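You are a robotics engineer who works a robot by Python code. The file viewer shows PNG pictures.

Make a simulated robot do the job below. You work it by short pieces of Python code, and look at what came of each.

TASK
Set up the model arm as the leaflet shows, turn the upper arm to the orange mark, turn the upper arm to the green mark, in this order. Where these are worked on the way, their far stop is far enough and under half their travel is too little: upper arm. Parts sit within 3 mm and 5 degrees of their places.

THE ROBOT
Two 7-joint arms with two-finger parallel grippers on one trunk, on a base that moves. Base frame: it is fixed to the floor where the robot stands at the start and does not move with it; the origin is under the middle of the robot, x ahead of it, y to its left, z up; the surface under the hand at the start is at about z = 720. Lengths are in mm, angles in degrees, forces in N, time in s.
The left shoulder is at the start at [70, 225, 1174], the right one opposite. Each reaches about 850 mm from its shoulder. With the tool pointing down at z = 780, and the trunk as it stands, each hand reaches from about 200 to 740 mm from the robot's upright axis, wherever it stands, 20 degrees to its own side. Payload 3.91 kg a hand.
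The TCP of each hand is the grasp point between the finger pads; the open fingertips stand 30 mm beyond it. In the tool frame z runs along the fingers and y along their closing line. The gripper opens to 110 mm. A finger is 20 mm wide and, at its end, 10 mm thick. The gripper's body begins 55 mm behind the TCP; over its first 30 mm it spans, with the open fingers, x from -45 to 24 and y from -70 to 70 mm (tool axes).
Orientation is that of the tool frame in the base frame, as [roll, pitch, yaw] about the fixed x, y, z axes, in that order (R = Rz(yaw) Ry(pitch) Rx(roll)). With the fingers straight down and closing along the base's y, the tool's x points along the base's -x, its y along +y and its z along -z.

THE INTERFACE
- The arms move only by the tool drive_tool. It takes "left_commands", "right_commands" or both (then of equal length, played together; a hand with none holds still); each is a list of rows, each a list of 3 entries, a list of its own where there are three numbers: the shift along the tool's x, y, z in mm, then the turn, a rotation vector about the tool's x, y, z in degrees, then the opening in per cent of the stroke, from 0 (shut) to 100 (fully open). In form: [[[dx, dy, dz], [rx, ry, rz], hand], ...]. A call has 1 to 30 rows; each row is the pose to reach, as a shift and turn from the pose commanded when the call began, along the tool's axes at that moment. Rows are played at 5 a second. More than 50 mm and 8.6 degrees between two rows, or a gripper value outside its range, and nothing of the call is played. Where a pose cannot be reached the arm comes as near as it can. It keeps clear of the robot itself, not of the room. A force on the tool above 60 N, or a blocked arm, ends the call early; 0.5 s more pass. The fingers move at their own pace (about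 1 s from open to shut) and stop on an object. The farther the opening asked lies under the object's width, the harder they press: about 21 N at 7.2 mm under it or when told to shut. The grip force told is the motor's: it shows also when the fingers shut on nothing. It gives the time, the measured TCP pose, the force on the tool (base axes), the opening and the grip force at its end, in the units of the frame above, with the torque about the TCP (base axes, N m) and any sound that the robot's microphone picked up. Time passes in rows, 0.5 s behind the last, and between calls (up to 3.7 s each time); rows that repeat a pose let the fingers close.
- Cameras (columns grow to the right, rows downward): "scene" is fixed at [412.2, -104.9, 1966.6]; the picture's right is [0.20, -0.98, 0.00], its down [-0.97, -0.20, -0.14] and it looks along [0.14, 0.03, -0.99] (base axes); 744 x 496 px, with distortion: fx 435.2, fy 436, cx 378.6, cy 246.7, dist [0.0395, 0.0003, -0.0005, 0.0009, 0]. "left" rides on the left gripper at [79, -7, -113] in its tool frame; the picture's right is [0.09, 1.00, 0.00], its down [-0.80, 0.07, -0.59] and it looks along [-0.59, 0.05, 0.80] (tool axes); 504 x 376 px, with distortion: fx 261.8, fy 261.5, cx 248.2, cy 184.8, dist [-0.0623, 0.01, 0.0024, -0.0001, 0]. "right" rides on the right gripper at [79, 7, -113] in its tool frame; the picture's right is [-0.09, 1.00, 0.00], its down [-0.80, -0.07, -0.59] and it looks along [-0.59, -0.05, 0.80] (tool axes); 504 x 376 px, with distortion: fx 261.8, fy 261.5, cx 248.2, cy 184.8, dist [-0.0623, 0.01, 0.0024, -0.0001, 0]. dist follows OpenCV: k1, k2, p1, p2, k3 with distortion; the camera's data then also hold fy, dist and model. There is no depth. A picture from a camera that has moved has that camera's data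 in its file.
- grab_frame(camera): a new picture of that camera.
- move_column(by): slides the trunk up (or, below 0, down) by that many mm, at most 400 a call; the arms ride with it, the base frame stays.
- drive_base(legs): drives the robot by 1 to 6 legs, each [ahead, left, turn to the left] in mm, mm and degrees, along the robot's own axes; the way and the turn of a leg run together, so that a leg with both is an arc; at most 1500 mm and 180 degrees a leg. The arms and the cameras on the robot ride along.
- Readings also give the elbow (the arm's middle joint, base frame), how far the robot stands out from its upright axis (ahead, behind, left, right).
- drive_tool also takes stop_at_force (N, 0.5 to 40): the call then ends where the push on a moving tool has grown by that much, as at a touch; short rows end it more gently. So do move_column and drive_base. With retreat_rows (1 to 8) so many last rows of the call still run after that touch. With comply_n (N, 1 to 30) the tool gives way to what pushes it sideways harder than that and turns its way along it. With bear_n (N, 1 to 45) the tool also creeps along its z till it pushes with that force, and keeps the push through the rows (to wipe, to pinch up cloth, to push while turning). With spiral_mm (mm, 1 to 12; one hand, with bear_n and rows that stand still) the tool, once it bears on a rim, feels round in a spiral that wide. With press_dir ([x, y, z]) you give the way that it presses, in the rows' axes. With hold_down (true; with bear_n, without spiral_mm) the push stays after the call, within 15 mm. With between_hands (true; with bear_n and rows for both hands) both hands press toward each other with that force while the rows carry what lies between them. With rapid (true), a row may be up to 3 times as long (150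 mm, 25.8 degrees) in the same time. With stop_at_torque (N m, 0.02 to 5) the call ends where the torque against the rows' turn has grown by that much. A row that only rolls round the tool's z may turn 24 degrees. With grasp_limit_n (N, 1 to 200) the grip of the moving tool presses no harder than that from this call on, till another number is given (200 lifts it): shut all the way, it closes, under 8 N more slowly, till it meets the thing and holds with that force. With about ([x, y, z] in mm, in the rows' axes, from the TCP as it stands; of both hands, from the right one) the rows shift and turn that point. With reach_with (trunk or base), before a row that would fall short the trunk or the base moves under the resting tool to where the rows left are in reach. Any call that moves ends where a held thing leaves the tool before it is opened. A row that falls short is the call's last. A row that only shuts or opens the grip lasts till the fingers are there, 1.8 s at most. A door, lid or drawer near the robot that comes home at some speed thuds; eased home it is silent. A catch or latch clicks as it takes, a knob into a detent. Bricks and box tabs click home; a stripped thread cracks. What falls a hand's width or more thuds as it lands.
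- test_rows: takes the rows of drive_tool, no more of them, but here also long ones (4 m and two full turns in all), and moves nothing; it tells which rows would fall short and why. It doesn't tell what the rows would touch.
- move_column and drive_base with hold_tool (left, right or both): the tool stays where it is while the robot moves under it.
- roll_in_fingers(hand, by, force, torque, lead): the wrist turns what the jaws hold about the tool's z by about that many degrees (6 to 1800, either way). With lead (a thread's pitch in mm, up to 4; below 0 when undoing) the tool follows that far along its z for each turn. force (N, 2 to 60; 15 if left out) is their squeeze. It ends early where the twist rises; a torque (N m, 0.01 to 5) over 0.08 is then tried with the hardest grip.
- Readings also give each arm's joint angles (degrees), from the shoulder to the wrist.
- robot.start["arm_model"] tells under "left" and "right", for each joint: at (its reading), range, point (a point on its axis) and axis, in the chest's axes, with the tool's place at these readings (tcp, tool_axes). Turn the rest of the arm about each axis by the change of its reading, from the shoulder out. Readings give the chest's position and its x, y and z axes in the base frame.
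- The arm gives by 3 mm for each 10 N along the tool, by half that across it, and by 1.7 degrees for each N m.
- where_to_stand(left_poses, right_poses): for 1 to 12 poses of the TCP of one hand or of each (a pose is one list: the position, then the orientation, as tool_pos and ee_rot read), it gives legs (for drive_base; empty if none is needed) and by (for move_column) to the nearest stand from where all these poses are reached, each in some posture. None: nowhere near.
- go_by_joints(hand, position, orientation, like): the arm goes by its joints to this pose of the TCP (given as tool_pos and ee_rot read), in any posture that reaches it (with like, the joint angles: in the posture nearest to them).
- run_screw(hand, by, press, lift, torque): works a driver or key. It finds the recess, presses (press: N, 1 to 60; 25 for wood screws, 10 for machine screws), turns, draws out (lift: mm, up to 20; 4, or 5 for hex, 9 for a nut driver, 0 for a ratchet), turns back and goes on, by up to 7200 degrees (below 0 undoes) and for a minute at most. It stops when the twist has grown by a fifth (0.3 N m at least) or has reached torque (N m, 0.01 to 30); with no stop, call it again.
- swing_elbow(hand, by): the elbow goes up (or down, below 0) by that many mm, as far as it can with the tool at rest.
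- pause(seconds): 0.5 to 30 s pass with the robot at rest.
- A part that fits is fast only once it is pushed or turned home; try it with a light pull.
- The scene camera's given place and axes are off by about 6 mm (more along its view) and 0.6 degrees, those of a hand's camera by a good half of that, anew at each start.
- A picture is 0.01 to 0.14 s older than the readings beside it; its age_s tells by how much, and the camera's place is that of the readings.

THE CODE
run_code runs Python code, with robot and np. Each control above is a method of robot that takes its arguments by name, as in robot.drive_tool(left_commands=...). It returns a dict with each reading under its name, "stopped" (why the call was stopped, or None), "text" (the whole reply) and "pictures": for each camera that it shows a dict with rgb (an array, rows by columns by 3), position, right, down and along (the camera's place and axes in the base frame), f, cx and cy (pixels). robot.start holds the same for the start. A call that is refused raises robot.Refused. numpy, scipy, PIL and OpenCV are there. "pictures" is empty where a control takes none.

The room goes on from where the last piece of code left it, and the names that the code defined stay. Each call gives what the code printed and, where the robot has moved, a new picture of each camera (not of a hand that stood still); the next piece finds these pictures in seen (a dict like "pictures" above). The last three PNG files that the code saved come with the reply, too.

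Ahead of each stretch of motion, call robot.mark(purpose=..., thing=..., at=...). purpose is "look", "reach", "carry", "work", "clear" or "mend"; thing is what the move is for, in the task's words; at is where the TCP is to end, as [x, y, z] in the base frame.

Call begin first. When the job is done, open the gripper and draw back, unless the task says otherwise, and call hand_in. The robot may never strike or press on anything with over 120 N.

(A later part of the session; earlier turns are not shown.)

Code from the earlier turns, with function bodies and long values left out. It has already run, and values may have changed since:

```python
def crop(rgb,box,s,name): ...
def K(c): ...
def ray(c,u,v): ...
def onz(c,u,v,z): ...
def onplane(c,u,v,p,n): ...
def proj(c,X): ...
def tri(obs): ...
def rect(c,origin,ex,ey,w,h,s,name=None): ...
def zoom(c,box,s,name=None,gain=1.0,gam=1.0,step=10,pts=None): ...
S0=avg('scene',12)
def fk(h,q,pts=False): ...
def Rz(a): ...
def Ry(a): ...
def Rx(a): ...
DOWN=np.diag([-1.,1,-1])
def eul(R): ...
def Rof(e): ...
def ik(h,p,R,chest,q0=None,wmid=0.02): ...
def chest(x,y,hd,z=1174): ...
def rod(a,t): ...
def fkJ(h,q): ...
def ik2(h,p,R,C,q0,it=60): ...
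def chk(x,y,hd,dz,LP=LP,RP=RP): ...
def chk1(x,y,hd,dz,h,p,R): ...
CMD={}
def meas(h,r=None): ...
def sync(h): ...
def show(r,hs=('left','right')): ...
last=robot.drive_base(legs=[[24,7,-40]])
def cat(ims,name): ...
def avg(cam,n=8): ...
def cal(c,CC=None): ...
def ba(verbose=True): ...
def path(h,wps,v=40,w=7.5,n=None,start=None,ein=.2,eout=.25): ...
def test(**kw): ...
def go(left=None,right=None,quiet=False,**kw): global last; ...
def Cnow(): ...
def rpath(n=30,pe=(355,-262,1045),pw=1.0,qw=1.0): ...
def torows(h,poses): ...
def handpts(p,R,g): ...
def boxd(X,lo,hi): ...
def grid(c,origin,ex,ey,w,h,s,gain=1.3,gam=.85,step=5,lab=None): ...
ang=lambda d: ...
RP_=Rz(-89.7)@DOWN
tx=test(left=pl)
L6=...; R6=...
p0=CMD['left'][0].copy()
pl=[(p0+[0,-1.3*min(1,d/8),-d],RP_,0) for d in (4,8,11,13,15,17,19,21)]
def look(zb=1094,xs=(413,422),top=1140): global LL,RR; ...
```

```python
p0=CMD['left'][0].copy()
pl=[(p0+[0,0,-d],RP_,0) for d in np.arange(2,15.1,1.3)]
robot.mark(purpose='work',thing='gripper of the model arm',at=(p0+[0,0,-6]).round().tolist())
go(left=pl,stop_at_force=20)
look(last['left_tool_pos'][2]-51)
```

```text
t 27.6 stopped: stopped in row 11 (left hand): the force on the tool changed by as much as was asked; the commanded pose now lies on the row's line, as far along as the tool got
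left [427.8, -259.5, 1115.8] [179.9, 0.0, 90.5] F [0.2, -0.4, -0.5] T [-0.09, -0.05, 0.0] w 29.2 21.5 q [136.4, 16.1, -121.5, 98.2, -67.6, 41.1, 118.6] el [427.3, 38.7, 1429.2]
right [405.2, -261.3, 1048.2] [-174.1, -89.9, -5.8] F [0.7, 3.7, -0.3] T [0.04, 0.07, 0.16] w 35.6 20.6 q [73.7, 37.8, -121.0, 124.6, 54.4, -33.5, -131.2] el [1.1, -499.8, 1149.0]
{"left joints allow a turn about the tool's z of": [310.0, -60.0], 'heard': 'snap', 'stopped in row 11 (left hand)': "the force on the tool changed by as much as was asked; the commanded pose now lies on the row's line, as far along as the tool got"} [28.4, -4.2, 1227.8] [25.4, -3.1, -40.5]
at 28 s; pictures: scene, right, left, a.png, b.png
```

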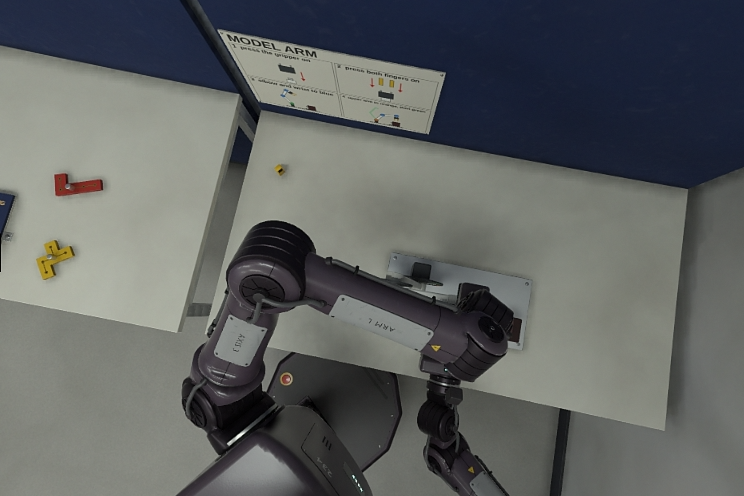

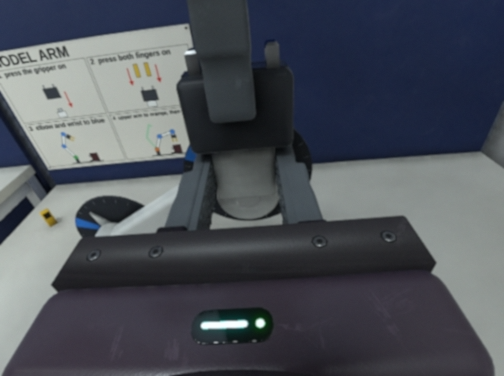

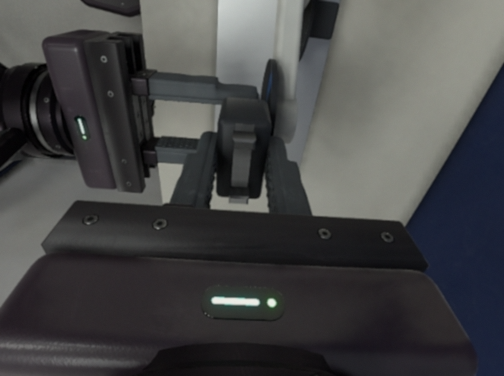

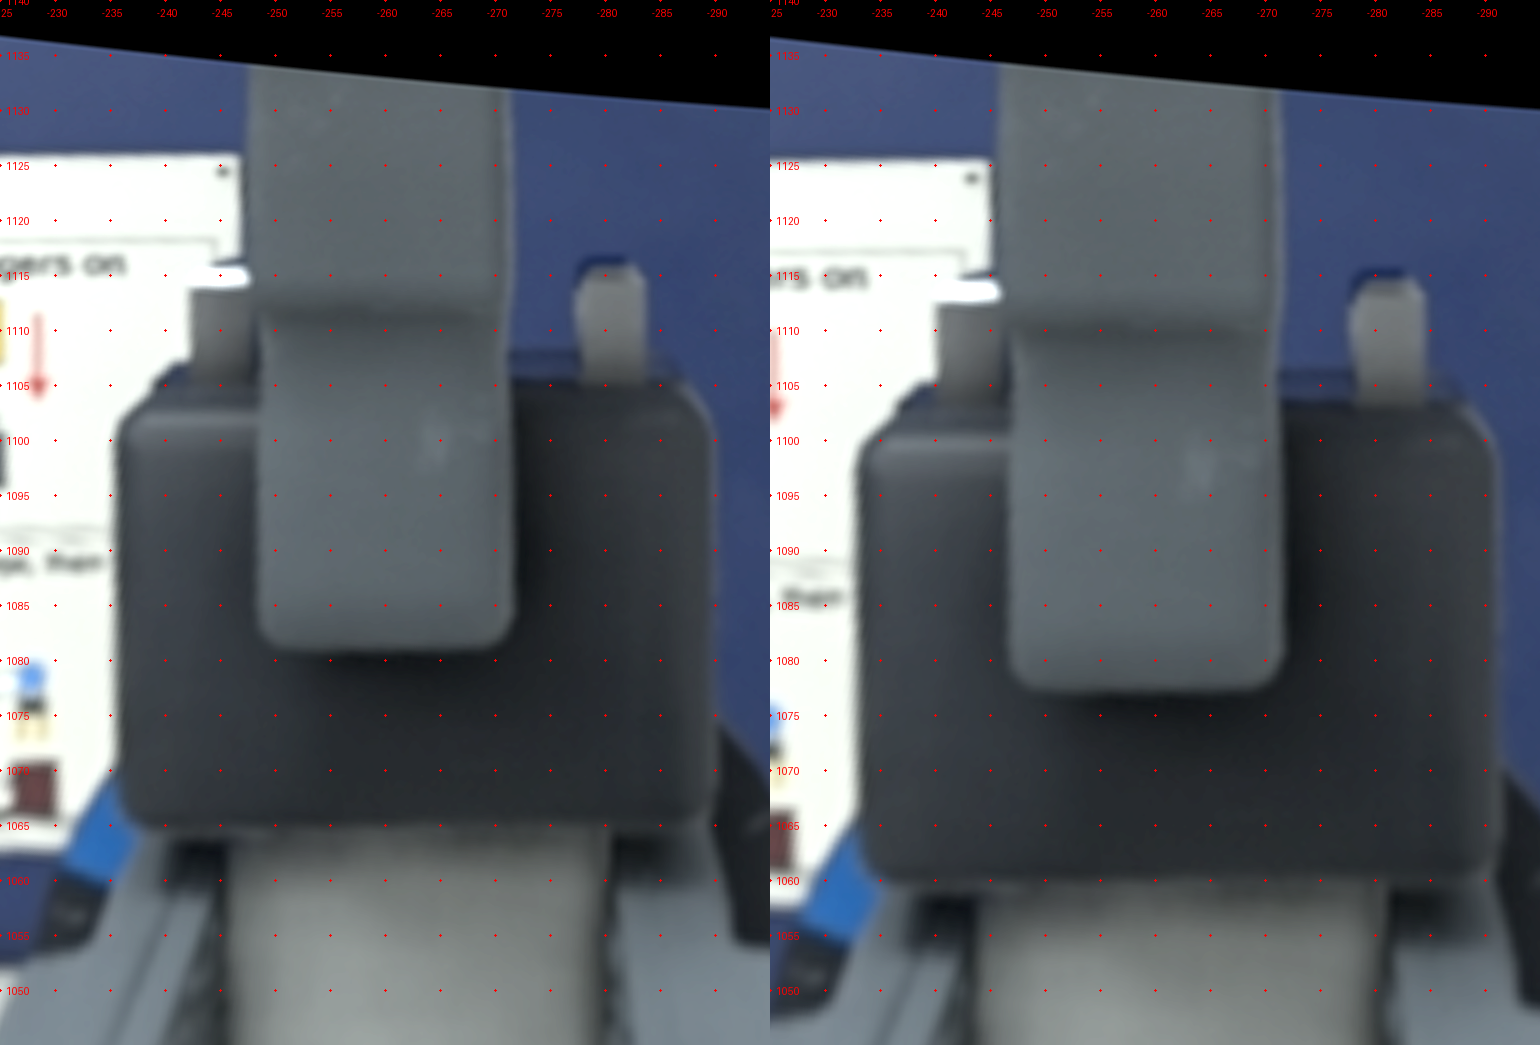

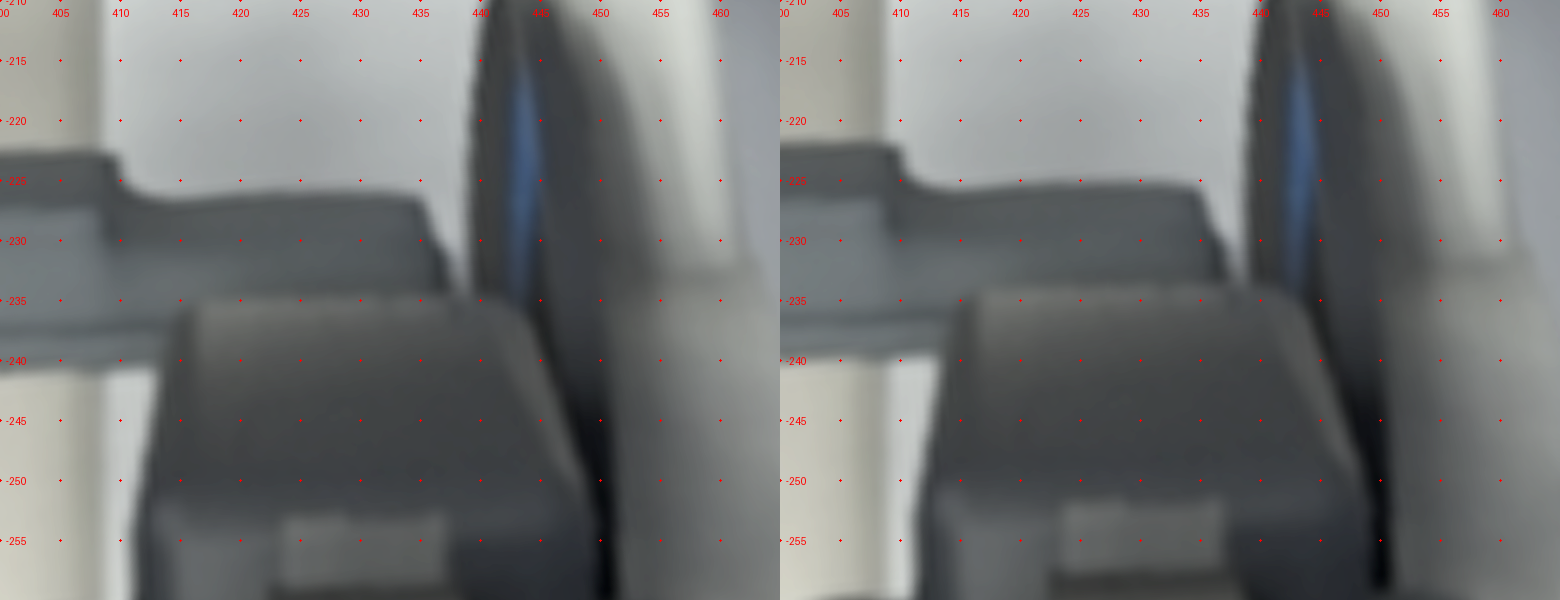

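```python
p0,Rr=CMD['left'];p0=p0.copy()
robot.mark(purpose='work',thing='gripper of the model arm',at=(p0+[0,0,2]).round().tolist())
go(left=[(p0+[0,0,d],Rr,0) for d in (1,1.8,2.4)])
R7=avg('right');L7=avg('left')
cat([grid(c,(413,-225,1125),(0,-1,0),(0,0,-1),70,75,10,gain=1.6) for c in (RR,R7)],'a.png')
```

```text
t 28.2 stopped: None
left [427.8, -259.4, 1115.9] [179.9, 0.0, 90.5] F [1.1, -4.0, -6.5] T [-0.15, -0.08, 0.07] w 29.2 21.1 q [136.4, 16.3, -121.3, 98.4, -67.6, 41.0, 118.7] el [424.3, 43.1, 1436.5]
right [405.3, -261.3, 1048.2] [-179.4, -89.8, -0.3] F [-2.3, 3.8, 1.2] T [-0.22, -0.09, -0.23] w 35.6 20.3 q [73.6, 37.8, -121.0, 124.7, 54.5, -33.5, -131.4] el [1.1, -499.8, 1149.0]
{"left joints allow a turn about the tool's z of": [310.0, -60.0]} [29.1, -6.0, 1228.6] [25.5, -3.1, -40.5]
at 28 s; pictures: scene, right, a.png
```

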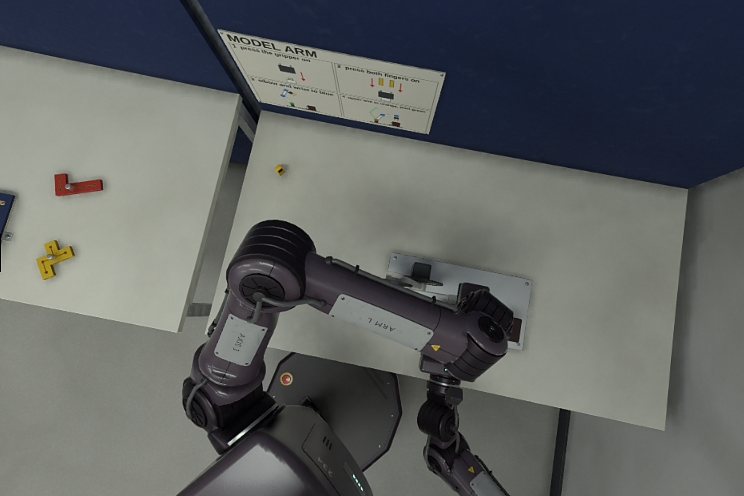

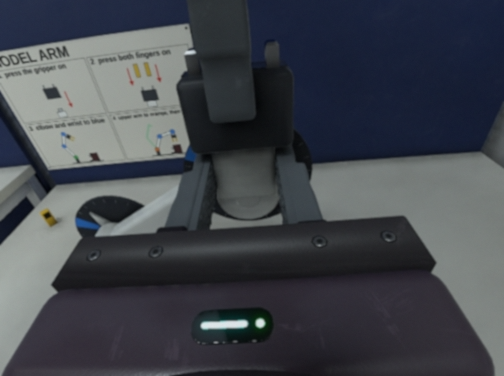

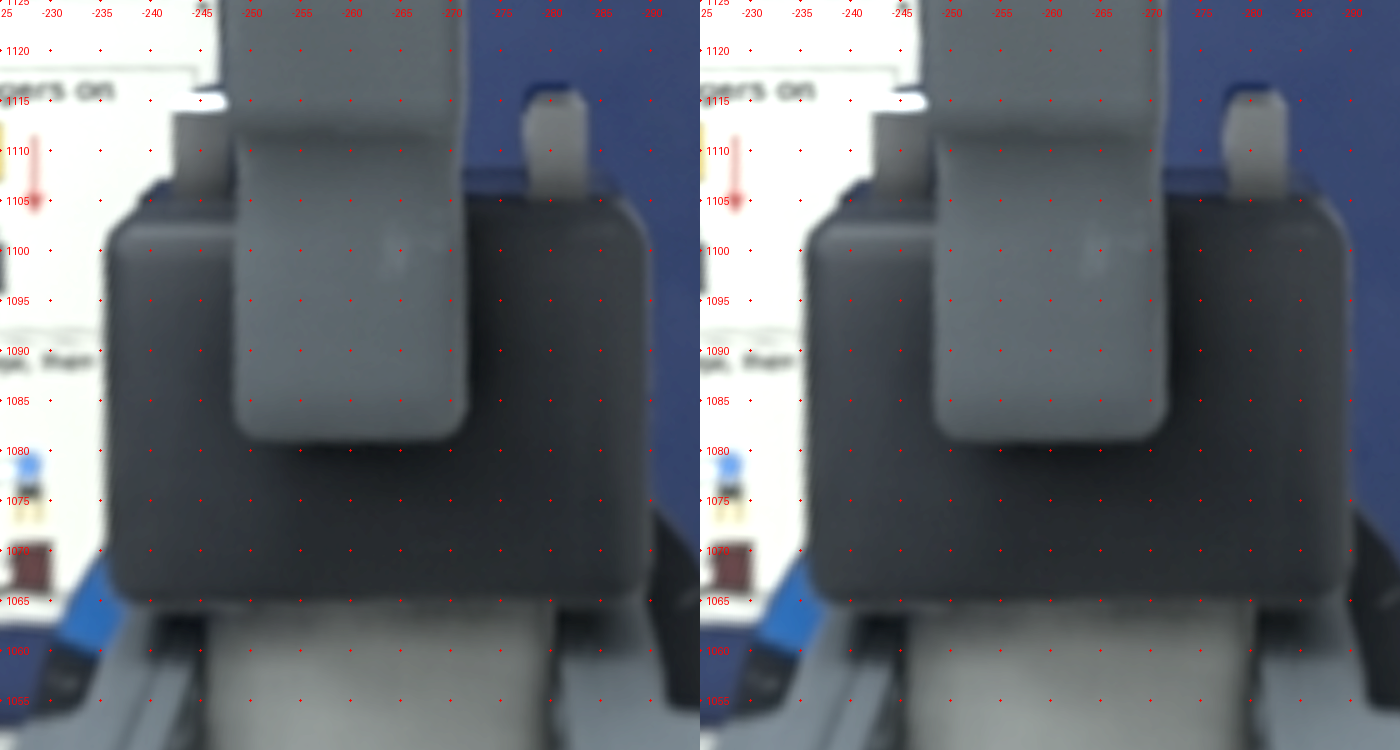

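```python
f2=onz(cal(S0),261.7,310.2,764);print(f2)
p0,Rr=meas('left')
for end in [(f2[0],f2[1],825),(f2[0],f2[1],812),(f2[0]+15,f2[1],815)]:
    pl=[(p0+[0,0,0],Rr,40),(p0+[0,0,0.5],Rr,40)]+path('left',[(p0+[0,3,36],Rr,42),((430,-130,1130),Rz(-95)@DOWN,44),((420,90,930),Rz(-102)@DOWN,44),(end,Rz(-106)@DOWN,44)],v=38,start=(p0,Rr,40),eout=.3)
    print(end,len(pl),test(left=pl))
    print(ik2('left',end,Rz(-106)@DOWN,Cnow(),last['left_joint angles']))
```

```text
[340.55739658 210.63714443 764.        ]
(np.float64(340.5573965793359), np.float64(210.63714443282373), 825) 24 left hand would fall short: row 14, 15, 16, 17, 18, 19, 20, 21, 22, 23, 24 (row 14: joint 4, 5 at its end (1 is at the shoulder); short by 31.0 mm and 1.0 degrees; another posture of the arm reaches the last pose; with reach_with the robot looks for a place from which the rows are in reach)
(array([  71.,  129., -127.,  141.,  -43.,  -28.,   20.]), np.float64(2.8), array([ 253.,  419., 1274.]))
(np.float64(340.5573965793359), np.float64(210.63714443282373), 812) 24 left hand would fall short: row 14, 15, 16, 17, 18, 19, 20, 21, 22, 23, 24 (row 14: joint 4, 5 at its end (1 is at the shoulder); short by 35.0 mm and 1.0 degrees; another posture of the arm reaches the last pose; with reach_with the robot looks for a place from which the rows are in reach)
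(array([  59.,  121., -123.,  139.,  -32.,  -28.,   22.]), np.float64(4.6), array([ 302.,  407., 1290.]))
(np.float64(355.5573965793359), np.float64(210.63714443282373), 815) 24 left hand would fall short: row 14, 15, 16, 17, 18, 19, 20, 21, 22, 23, 24 (row 14: joint 4, 5 at its end (1 is at the shoulder); short by 25.0 mm and 1.0 degrees; another posture of the arm reaches the last pose; with reach_with the robot looks for a place from which the rows are in reach)
(array([  63.,  121., -122.,  138.,  -37.,  -26.,   24.]), np.float64(5.6), array([ 297.,  410., 1284.]))
at 28 s; pictures: scene
```

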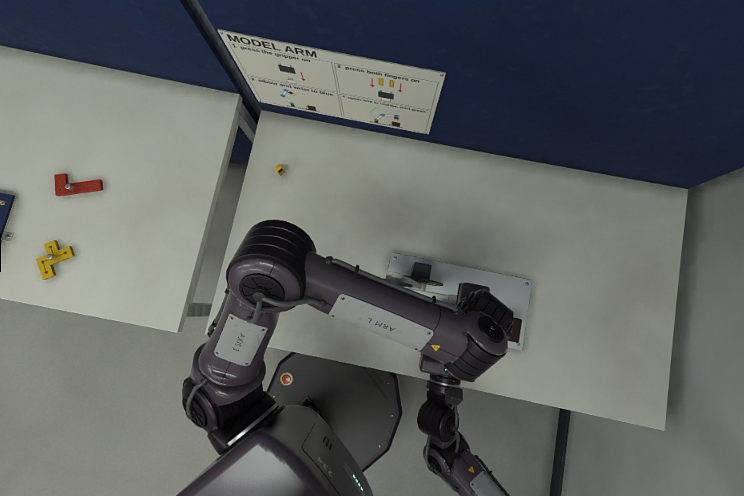

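```python
def modelpts(E=(-123,946.5),Wr=(-261,1027.5),Sh=(-193,792.5)):
    L=[];a=np.radians(np.arange(0,360,10))
    for (y,z),r,xs in((Wr,46,(444,448)),(E,46,(473,477)),(Sh,55,(505,509)),(Wr,20,(418,440,470)),(E,20,(448,470,500))):
        L+=[(x,y+r*np.cos(t),z+r*np.sin(t)) for x in xs for t in a]
    for A,B,xs in((E,Wr,(448,470)),(Sh,E,(478,500))):
        A=np.array(A);B=np.array(B);d=(B-A)/np.linalg.norm(B-A);n=np.array([-d[1],d[0]])
        L+=[(x,*(A+(B-A)*t+s*13*n)) for x in xs for t in np.linspace(0,1,20) for s in(-1,1)]
    return np.array(L)
MP=modelpts()
def clear(p,R,g,X=None,held=0):
    Y=((MP if X is None else X)-p)@R;o=g*.55
    B=[((-11,o,-55),(11,o+18,30)),((-11,-o-18,-55),(11,-o,30)),((-45,-70,-85),(24,70,-55)),((-50,-55,-230),(50,55,-85)),((55,-30,-145),(105,30,-90))]
    if held: B.append(((-10,-10,0),(10,10,held)))
    return min(boxd(Y,*b) for b in B)
end=(f2[0],f2[1],812)
cands={}
for k,(a,b,c) in enumerate([((445,-130,1105),(480,0,960),(455,125,845)),((460,-130,1115),(520,10,970),(480,150,850)),((430,-140,1090),(420,-10,900),(400,110,822)),((460,-130,1115),(520,40,950),(460,200,835))]):
    pl=[(p0+[0,0,0],Rr,40)]+path('left',[(p0+[0,3,36],Rr,42),(a,Rz(-93)@DOWN,44),(b,Rz(-98)@DOWN,44),(c,Rz(-103)@DOWN,44),(end,Rz(-106)@DOWN,44)],v=38,start=(p0,Rr,40),eout=.3)
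    cands[k]=pl;print(k,len(pl),round(min(clear(*p) for p in pl[3:])),test(left=pl))
```

```text
0 24 33 every row is in reach
1 26 44 every row is in reach
2 23 4 every row is in reach
3 26 46 every row is in reach
at 28 s; pictures: scene
```

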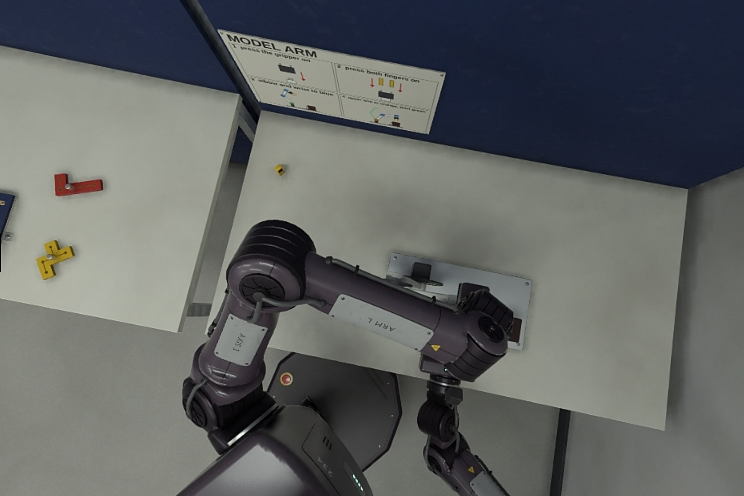

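```python
robot.mark(purpose='clear',thing='gripper of the model arm',at=CMD['left'][0].round().tolist())
go(left=[(CMD['left'][0],CMD['left'][1],40)],quiet=True)
print(last['left_gripper_width'])
pl=path('left',[(p0+[0,3,38],Rr,42),((445,-130,1105),Rz(-93)@DOWN,44),((480,0,960),Rz(-98)@DOWN,44),((455,125,845),Rz(-103)@DOWN,44),(end,Rz(-106)@DOWN,44)],v=38,eout=.3)
tx=test(left=pl);print(tx)
if tx.startswith('every') and last['left_gripper_width']>38:
    robot.mark(purpose='reach',thing='first finger',at=np.round(end).tolist())
    go(left=pl)
    L8=avg('left');R8=avg('right')
    def fing(c,ctr,yaw,zs,name='b.png'):
        ex=Rz(yaw)@[0,1,0];ey=Rz(yaw)@[1,0,0]
        cat([grid(c,np.r_[ctr[:2],z]-20*ex-25*ey,ex,ey,40,50,13,gain=1.3,lab=(-20,1,-25,1)) for z in zs],name)
    fing(L8,f2,-106,(721,764))
    zoom(L8,(190,80,300,180),9,'a.png',gain=1.3)
```

```text
44.5
every row is in reach
t 35.2 stopped: None
left [340.7, 213.0, 812.0] [-180.0, -0.1, 73.7] F [-1.2, 0.6, 0.3] T [0.01, -0.01, -0.01] w 47.5 0.0 q [77.2, 130.0, -133.2, 139.2, -43.5, -30.5, 16.4] el [241.3, 423.5, 1253.8]
right [405.3, -261.5, 1048.0] [123.7, -89.9, 56.6] F [-1.3, -0.6, 2.9] T [0.1, 0.19, 0.19] w 35.6 20.8 q [73.8, 37.9, -121.1, 124.1, 54.2, -33.2, -130.5] el [1.8, -501.7, 1149.1]
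{"left joints allow a turn about the tool's z of": [200.0, -160.0]} [28.4, -3.1, 1228.9] [25.5, -3.1, -40.5]
at 35 s; pictures: scene, right, left, b.png, a.png
```

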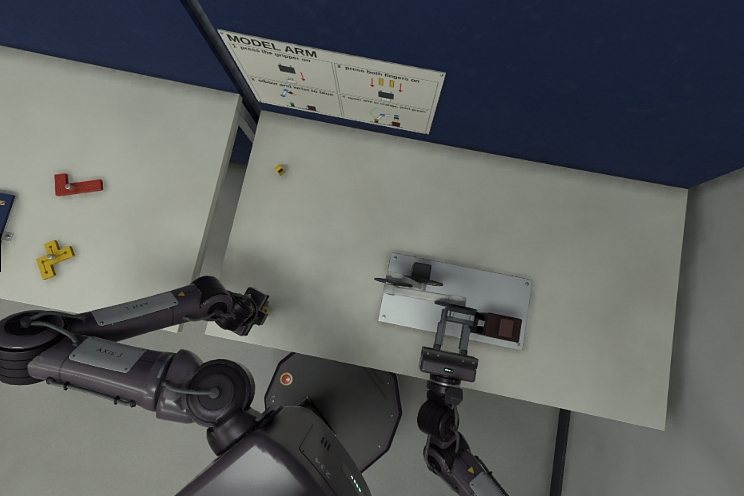

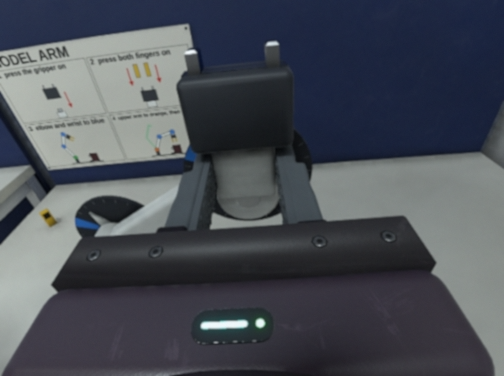

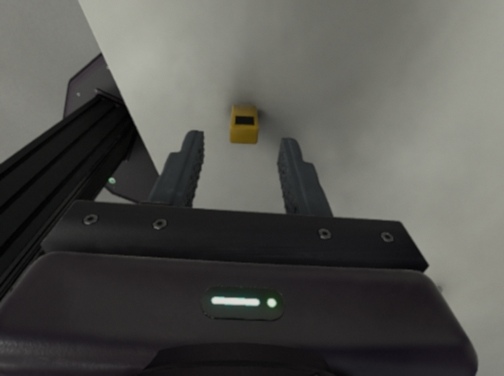

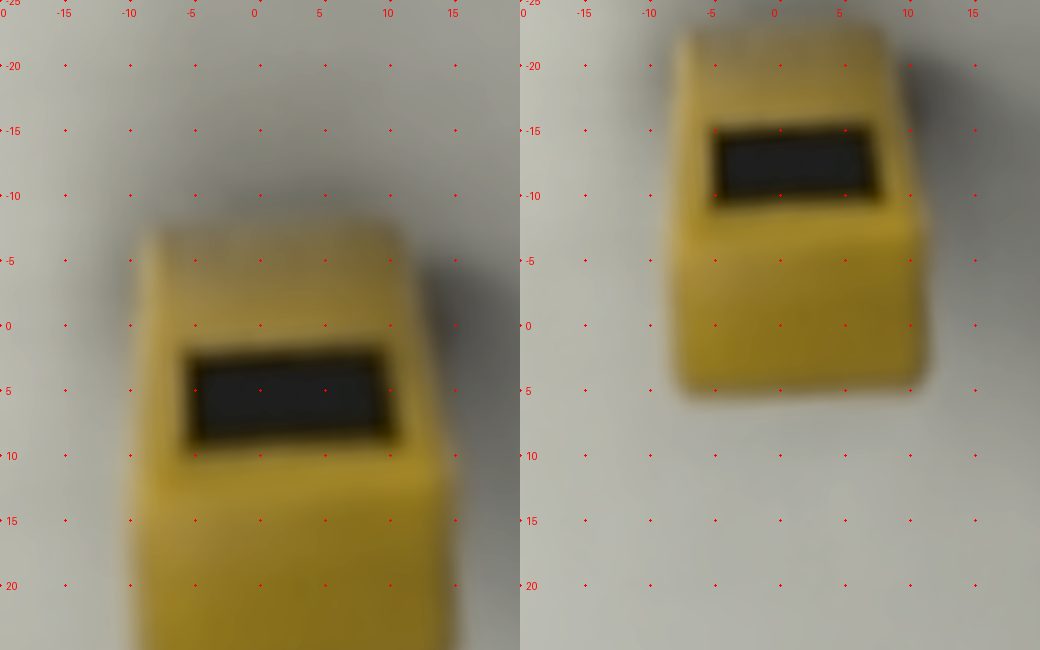

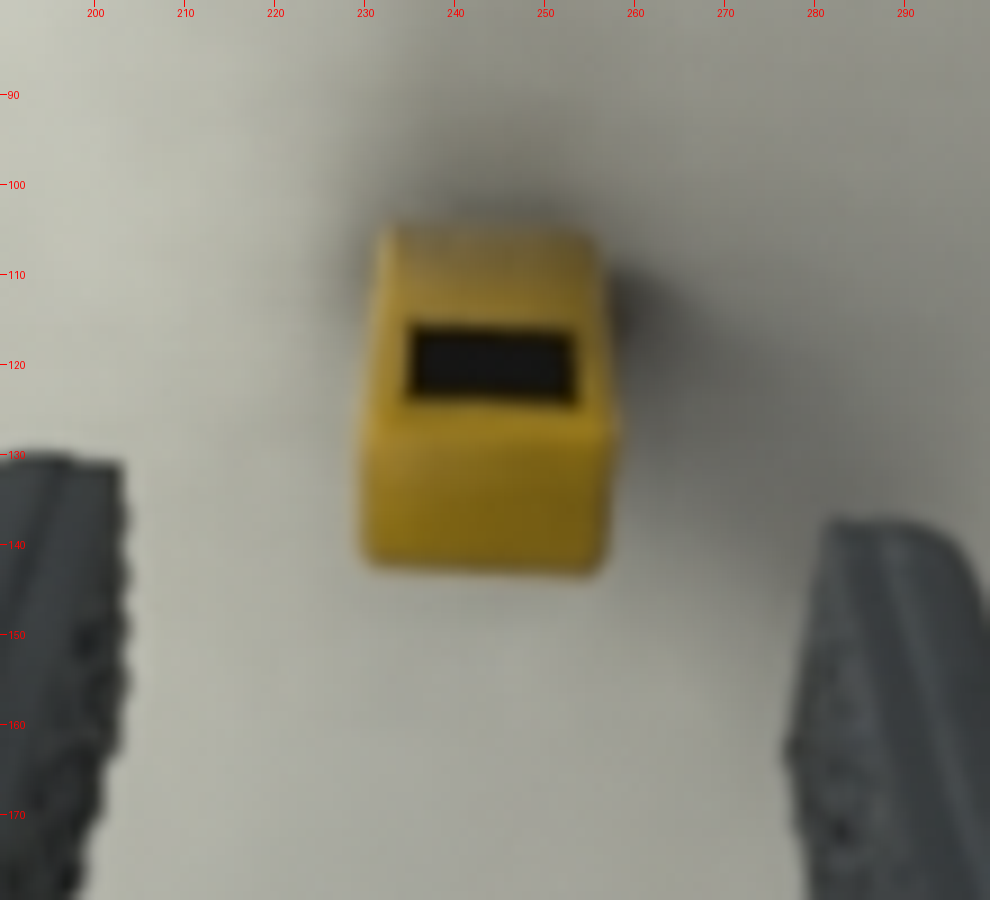

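```python
ex=Rz(-106)@[0,1,0];ey=Rz(-106)@[1,0,0]
g=f2+1.5*ex-1.0*ey+[0,-1.8,0];g[2]=768.5;Rg=Rz(-103.5)@DOWN
pl=path('left',[(g,Rg,36)],v=12)+[(g,Rg,0)]
robot.mark(purpose='reach',thing='first finger',at=g.round().tolist())
go(left=pl)
L9=avg('left')
def inhand(c,zs,name='b.png'):
    p,R=c['tool'];ex=R[:,1];ey=-R[:,0]
    cat([grid(c,p+R[:,2]*z-20*ex-25*ey,ex,ey,40,50,13,gain=1.4,lab=(-20,1,-25,1)) for z in zs],name)
inhand(L9,(48,30,6))
cat([grid(R8,(x,-225,1135),(0,-1,0),(0,0,-1),70,80,11,gain=1.6) for x in (413,422)],'a.png')
```

```text
t 37.3 stopped: None
left [342.9, 212.0, 768.8] [-179.9, 0.1, 76.3] F [0.6, -0.7, -0.2] T [0.0, 0.0, 0.01] w 19.5 21.2 q [75.4, 116.9, -141.5, 131.8, -29.7, -30.8, 19.8] el [303.7, 415.7, 1244.1]
right [405.3, -261.5, 1048.0] [122.1, -89.8, 58.1] F [-0.2, -1.1, 3.0] T [0.05, 0.24, 0.15] w 35.6 21.0 q [73.7, 37.9, -121.1, 124.1, 54.2, -33.1, -130.6] el [1.8, -501.7, 1149.1]
{"left joints allow a turn about the tool's z of": [200.0, -150.0]} [28.6, -3.2, 1229.3] [25.5, -3.1, -40.5]
at 37 s; pictures: scene, left, b.png, a.png
```

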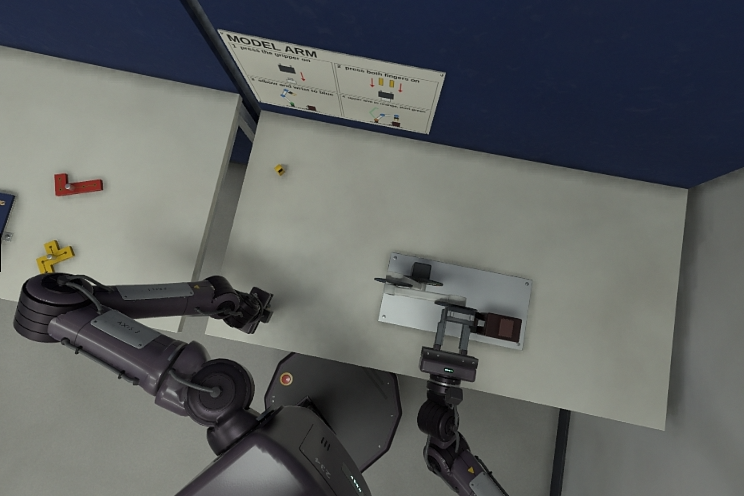

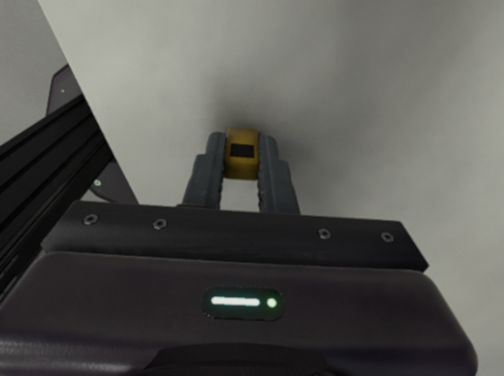

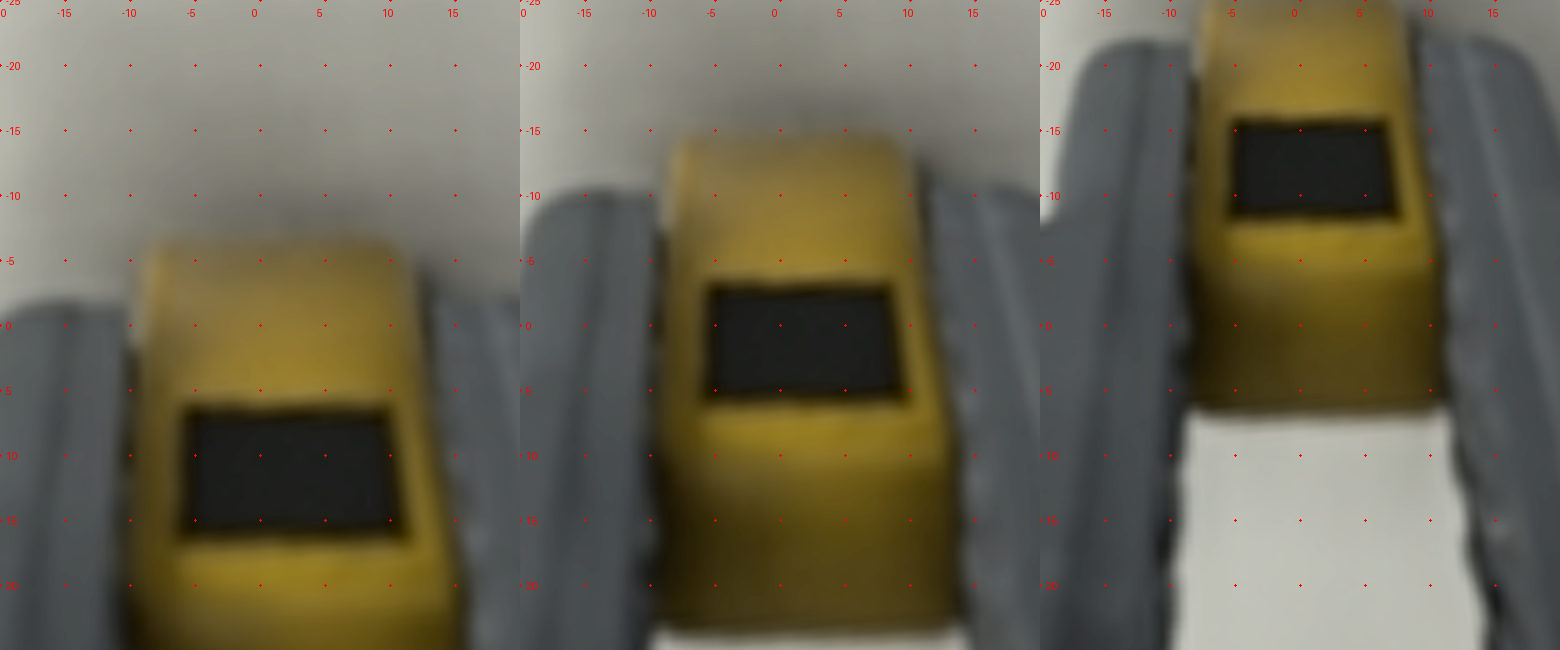

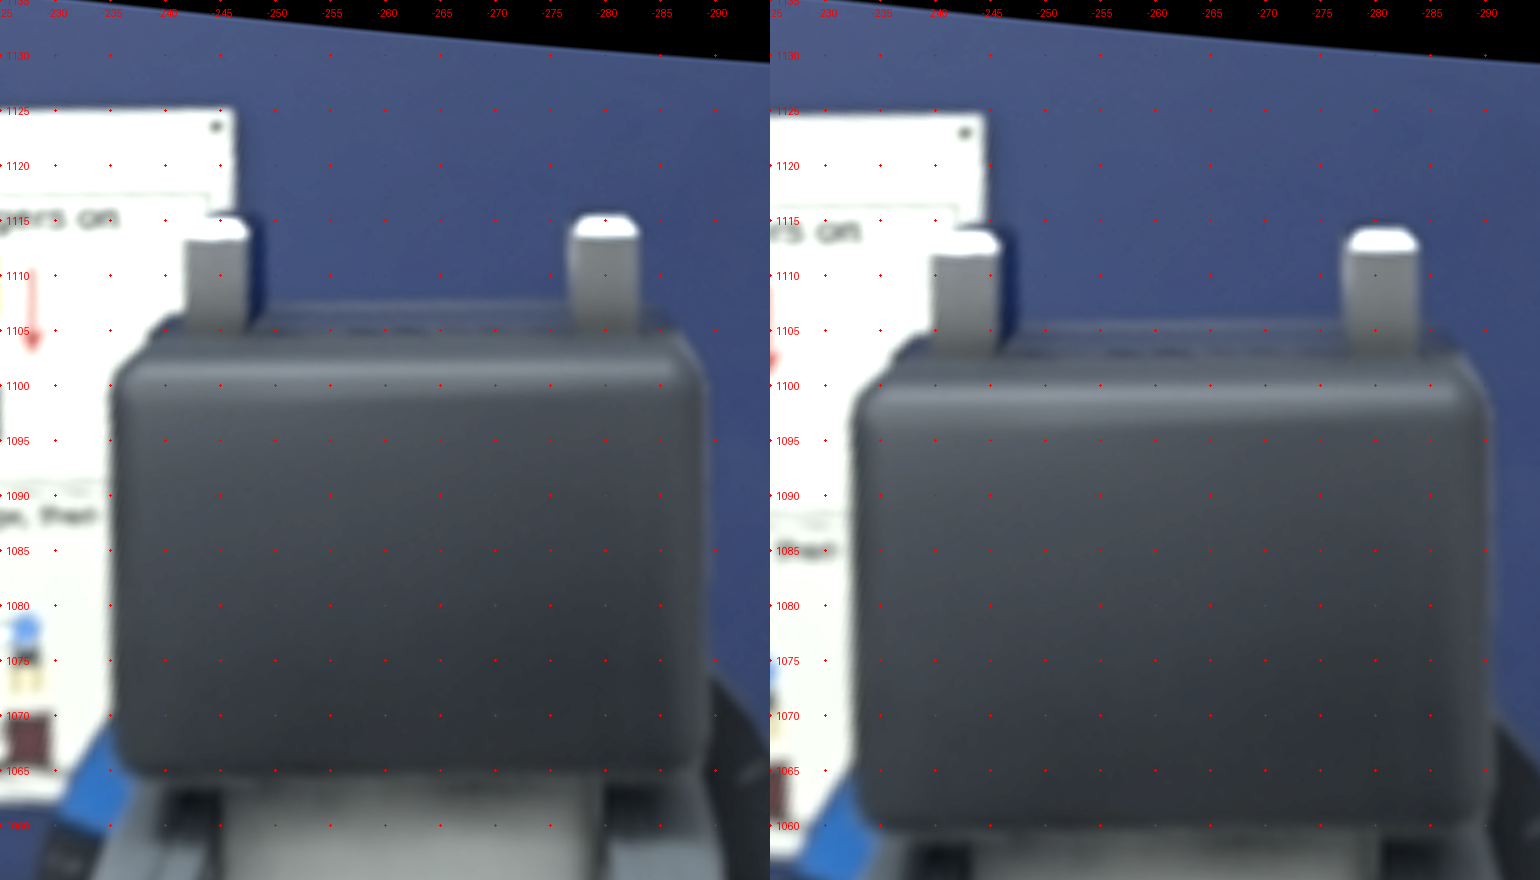

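```python
BL=np.array([(x,y,z) for x in(413,428,443) for y in np.linspace(-289,-235,7) for z in(1065,1103)]+[(428,y,1114) for y in(-243,-281)])
MP=np.r_[modelpts(),BL]
pl=path('left',[(g+[8,-6,32],Rg,0),((455,125,855),Rz(-101)@DOWN,0),((490,5,975),Rz(-97)@DOWN,0),((452,-135,1140),Rz(-92)@DOWN,0),((431,-235,1184),RP_,0),((428.3,-280,1168),RP_,0)],v=36,eout=.35)
tx=test(left=pl);print(len(pl),tx,[round(clear(*p,held=49)) for p in pl])
if tx.startswith('every') and min(clear(*p,held=49) for p in pl[:-5])>15:
    robot.mark(purpose='carry',thing='first finger',at=[428,-280,1168])
    go(left=pl)
    def look2(zb):
        global RR,LL
        RR=avg('right');LL=avg('left')
        cat([grid(RR,(x,-225,1140),(0,-1,0),(0,0,-1),70,50,11,gain=1.6) for x in (418,422)],'a.png')
        y=5*round(last['left_tool_pos'][1]/5)+55
        cat([grid(LL,(405,y,z),(1,0,0),(0,-1,0),50,70,12,gain=1.5) for z in (1103,zb)],'b.png')
    look2(last['left_tool_pos'][2]-48.5)
```

```text
27 every row is in reach [240, 236, 226, 209, 189, 168, 148, 127, 109, 91, 78, 72, 55, 39, 36, 46, 65, 87, 81, 57, 40, 27, 21, 19, 16, 9, 5]
t 43.4 stopped: None
left [427.8, -278.8, 1167.5] [-179.8, -0.1, 90.2] F [-0.2, -0.3, 0.9] T [-0.03, 0.01, 0.01] w 19.4 21.3 q [141.0, 10.5, -122.8, 89.5, -70.4, 50.0, 113.3] el [396.1, 29.0, 1454.7]
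right [405.4, -261.8, 1047.9] [-148.9, -89.9, -30.9] F [0.9, 2.0, 0.7] T [-0.1, -0.07, -0.28] w 35.6 20.8 q [74.0, 37.5, -121.5, 124.4, 54.9, -33.5, -131.0] el [3.9, -502.4, 1148.9]
{"left joints allow a turn about the tool's z of": [310.0, -60.0]} [28.4, -4.7, 1229.0] [25.5, -3.1, -40.5]
at 43 s; pictures: scene, right, left, a.png, b.png
```

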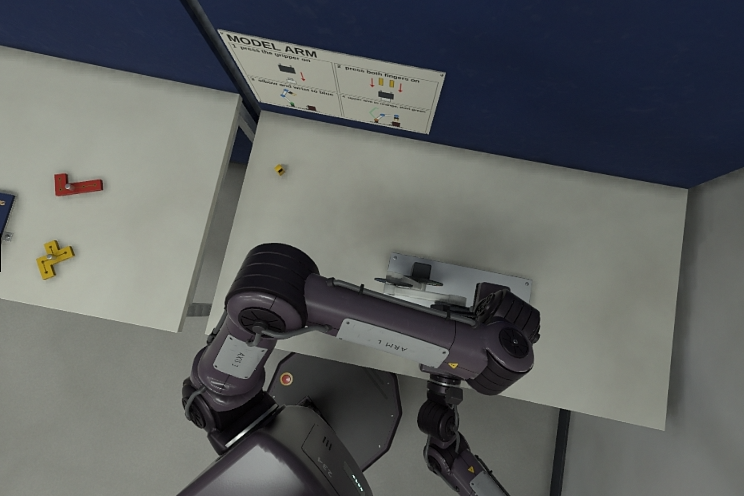

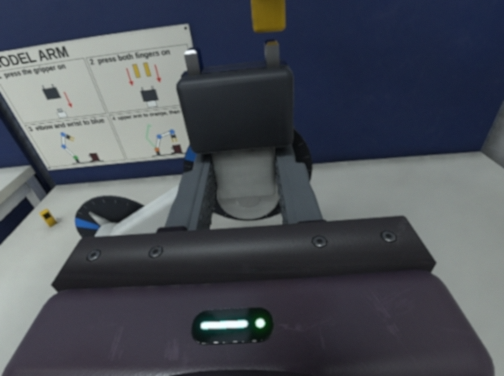

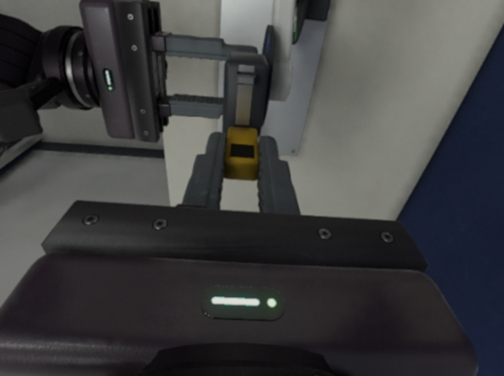

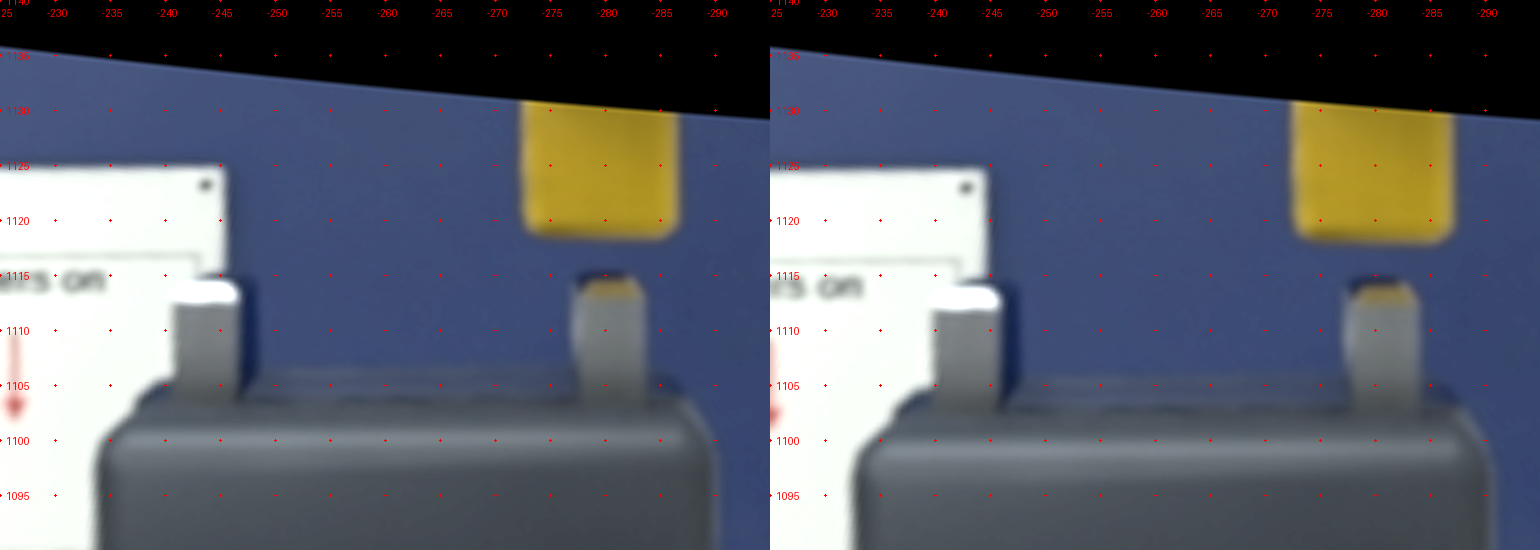

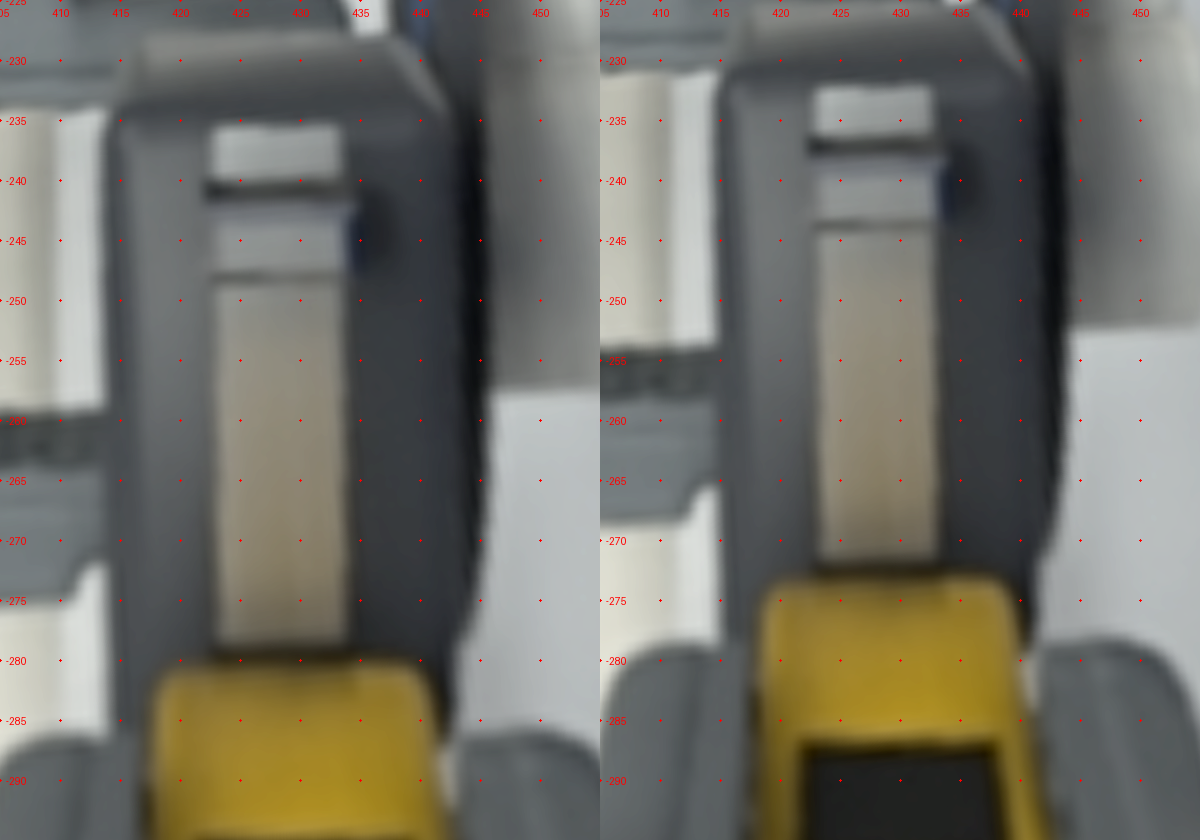

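```python
p0=CMD['left'][0].copy()
pl=[(p0+[-.2,-1.1,-d],RP_,0) for d in (1.5,3,5,7,9)]
robot.mark(purpose='carry',thing='first finger',at=pl[-1][0].round().tolist())
go(left=pl,stop_at_force=4)
if not last['stopped'] and abs(last['left_ft_force'][2])<2.5:
    p0=CMD['left'][0].copy()
    robot.mark(purpose='work',thing='first finger',at=(p0+[0,0,-7]).round().tolist())
    go(left=[(p0+[0,0,-d],RP_,0) for d in np.arange(2,16.4,1.3)],stop_at_force=18)
look2(last['left_tool_pos'][2]-48.5)
```

```text
t 44.9 stopped: None
left [425.9, -281.0, 1158.6] [-179.9, 0.0, 90.2] F [2.1, -0.6, -1.1] T [-0.01, -0.05, 0.01] w 19.4 21.0 q [139.9, 10.9, -122.3, 90.3, -69.8, 48.5, 114.4] el [399.5, 28.6, 1451.0]
right [405.4, -261.8, 1047.9] [-149.8, -89.8, -29.9] F [-0.2, 1.6, 1.1] T [0.01, -0.15, -0.05] w 35.6 21.1 q [74.1, 37.6, -121.5, 124.5, 54.9, -33.6, -131.0] el [3.9, -502.4, 1148.9]
{"left joints allow a turn about the tool's z of": [310.0, -60.0]} [28.7, -4.9, 1229.0] [25.5, -3.1, -40.5]
t 47.9 stopped: stopped in row 12 (left hand): the force on the tool changed by as much as was asked; the commanded pose now lies on the row's line, as far along as the tool got
left [428.0, -280.2, 1151.7] [-180.0, 0.1, 90.2] F [2.1, 0.6, 1.4] T [-0.05, -0.08, 0.02] w 19.4 20.9 q [138.9, 10.9, -122.1, 90.3, -69.8, 47.4, 114.6] el [404.5, 23.5, 1443.7]
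right [407.6, -261.7, 1047.6] [-106.5, -89.4, -73.3] F [-3.2, 0.1, 0.6] T [-0.09, -0.08, -0.22] w 35.6 20.4 q [74.1, 37.6, -121.4, 124.4, 54.6, -33.6, -130.4] el [3.8, -500.0, 1151.3]
{"left joints allow a turn about the tool's z of": [310.0, -60.0], 'heard': 'snap', 'stopped in row 12 (left hand)': "the force on the tool changed by as much as was asked; the commanded pose now lies on the row's line, as far along as the tool got"} [27.9, -4.8, 1228.9] [25.5, -3.1, -40.5]
at 48 s; pictures: scene, right, left, a.png, b.png
```

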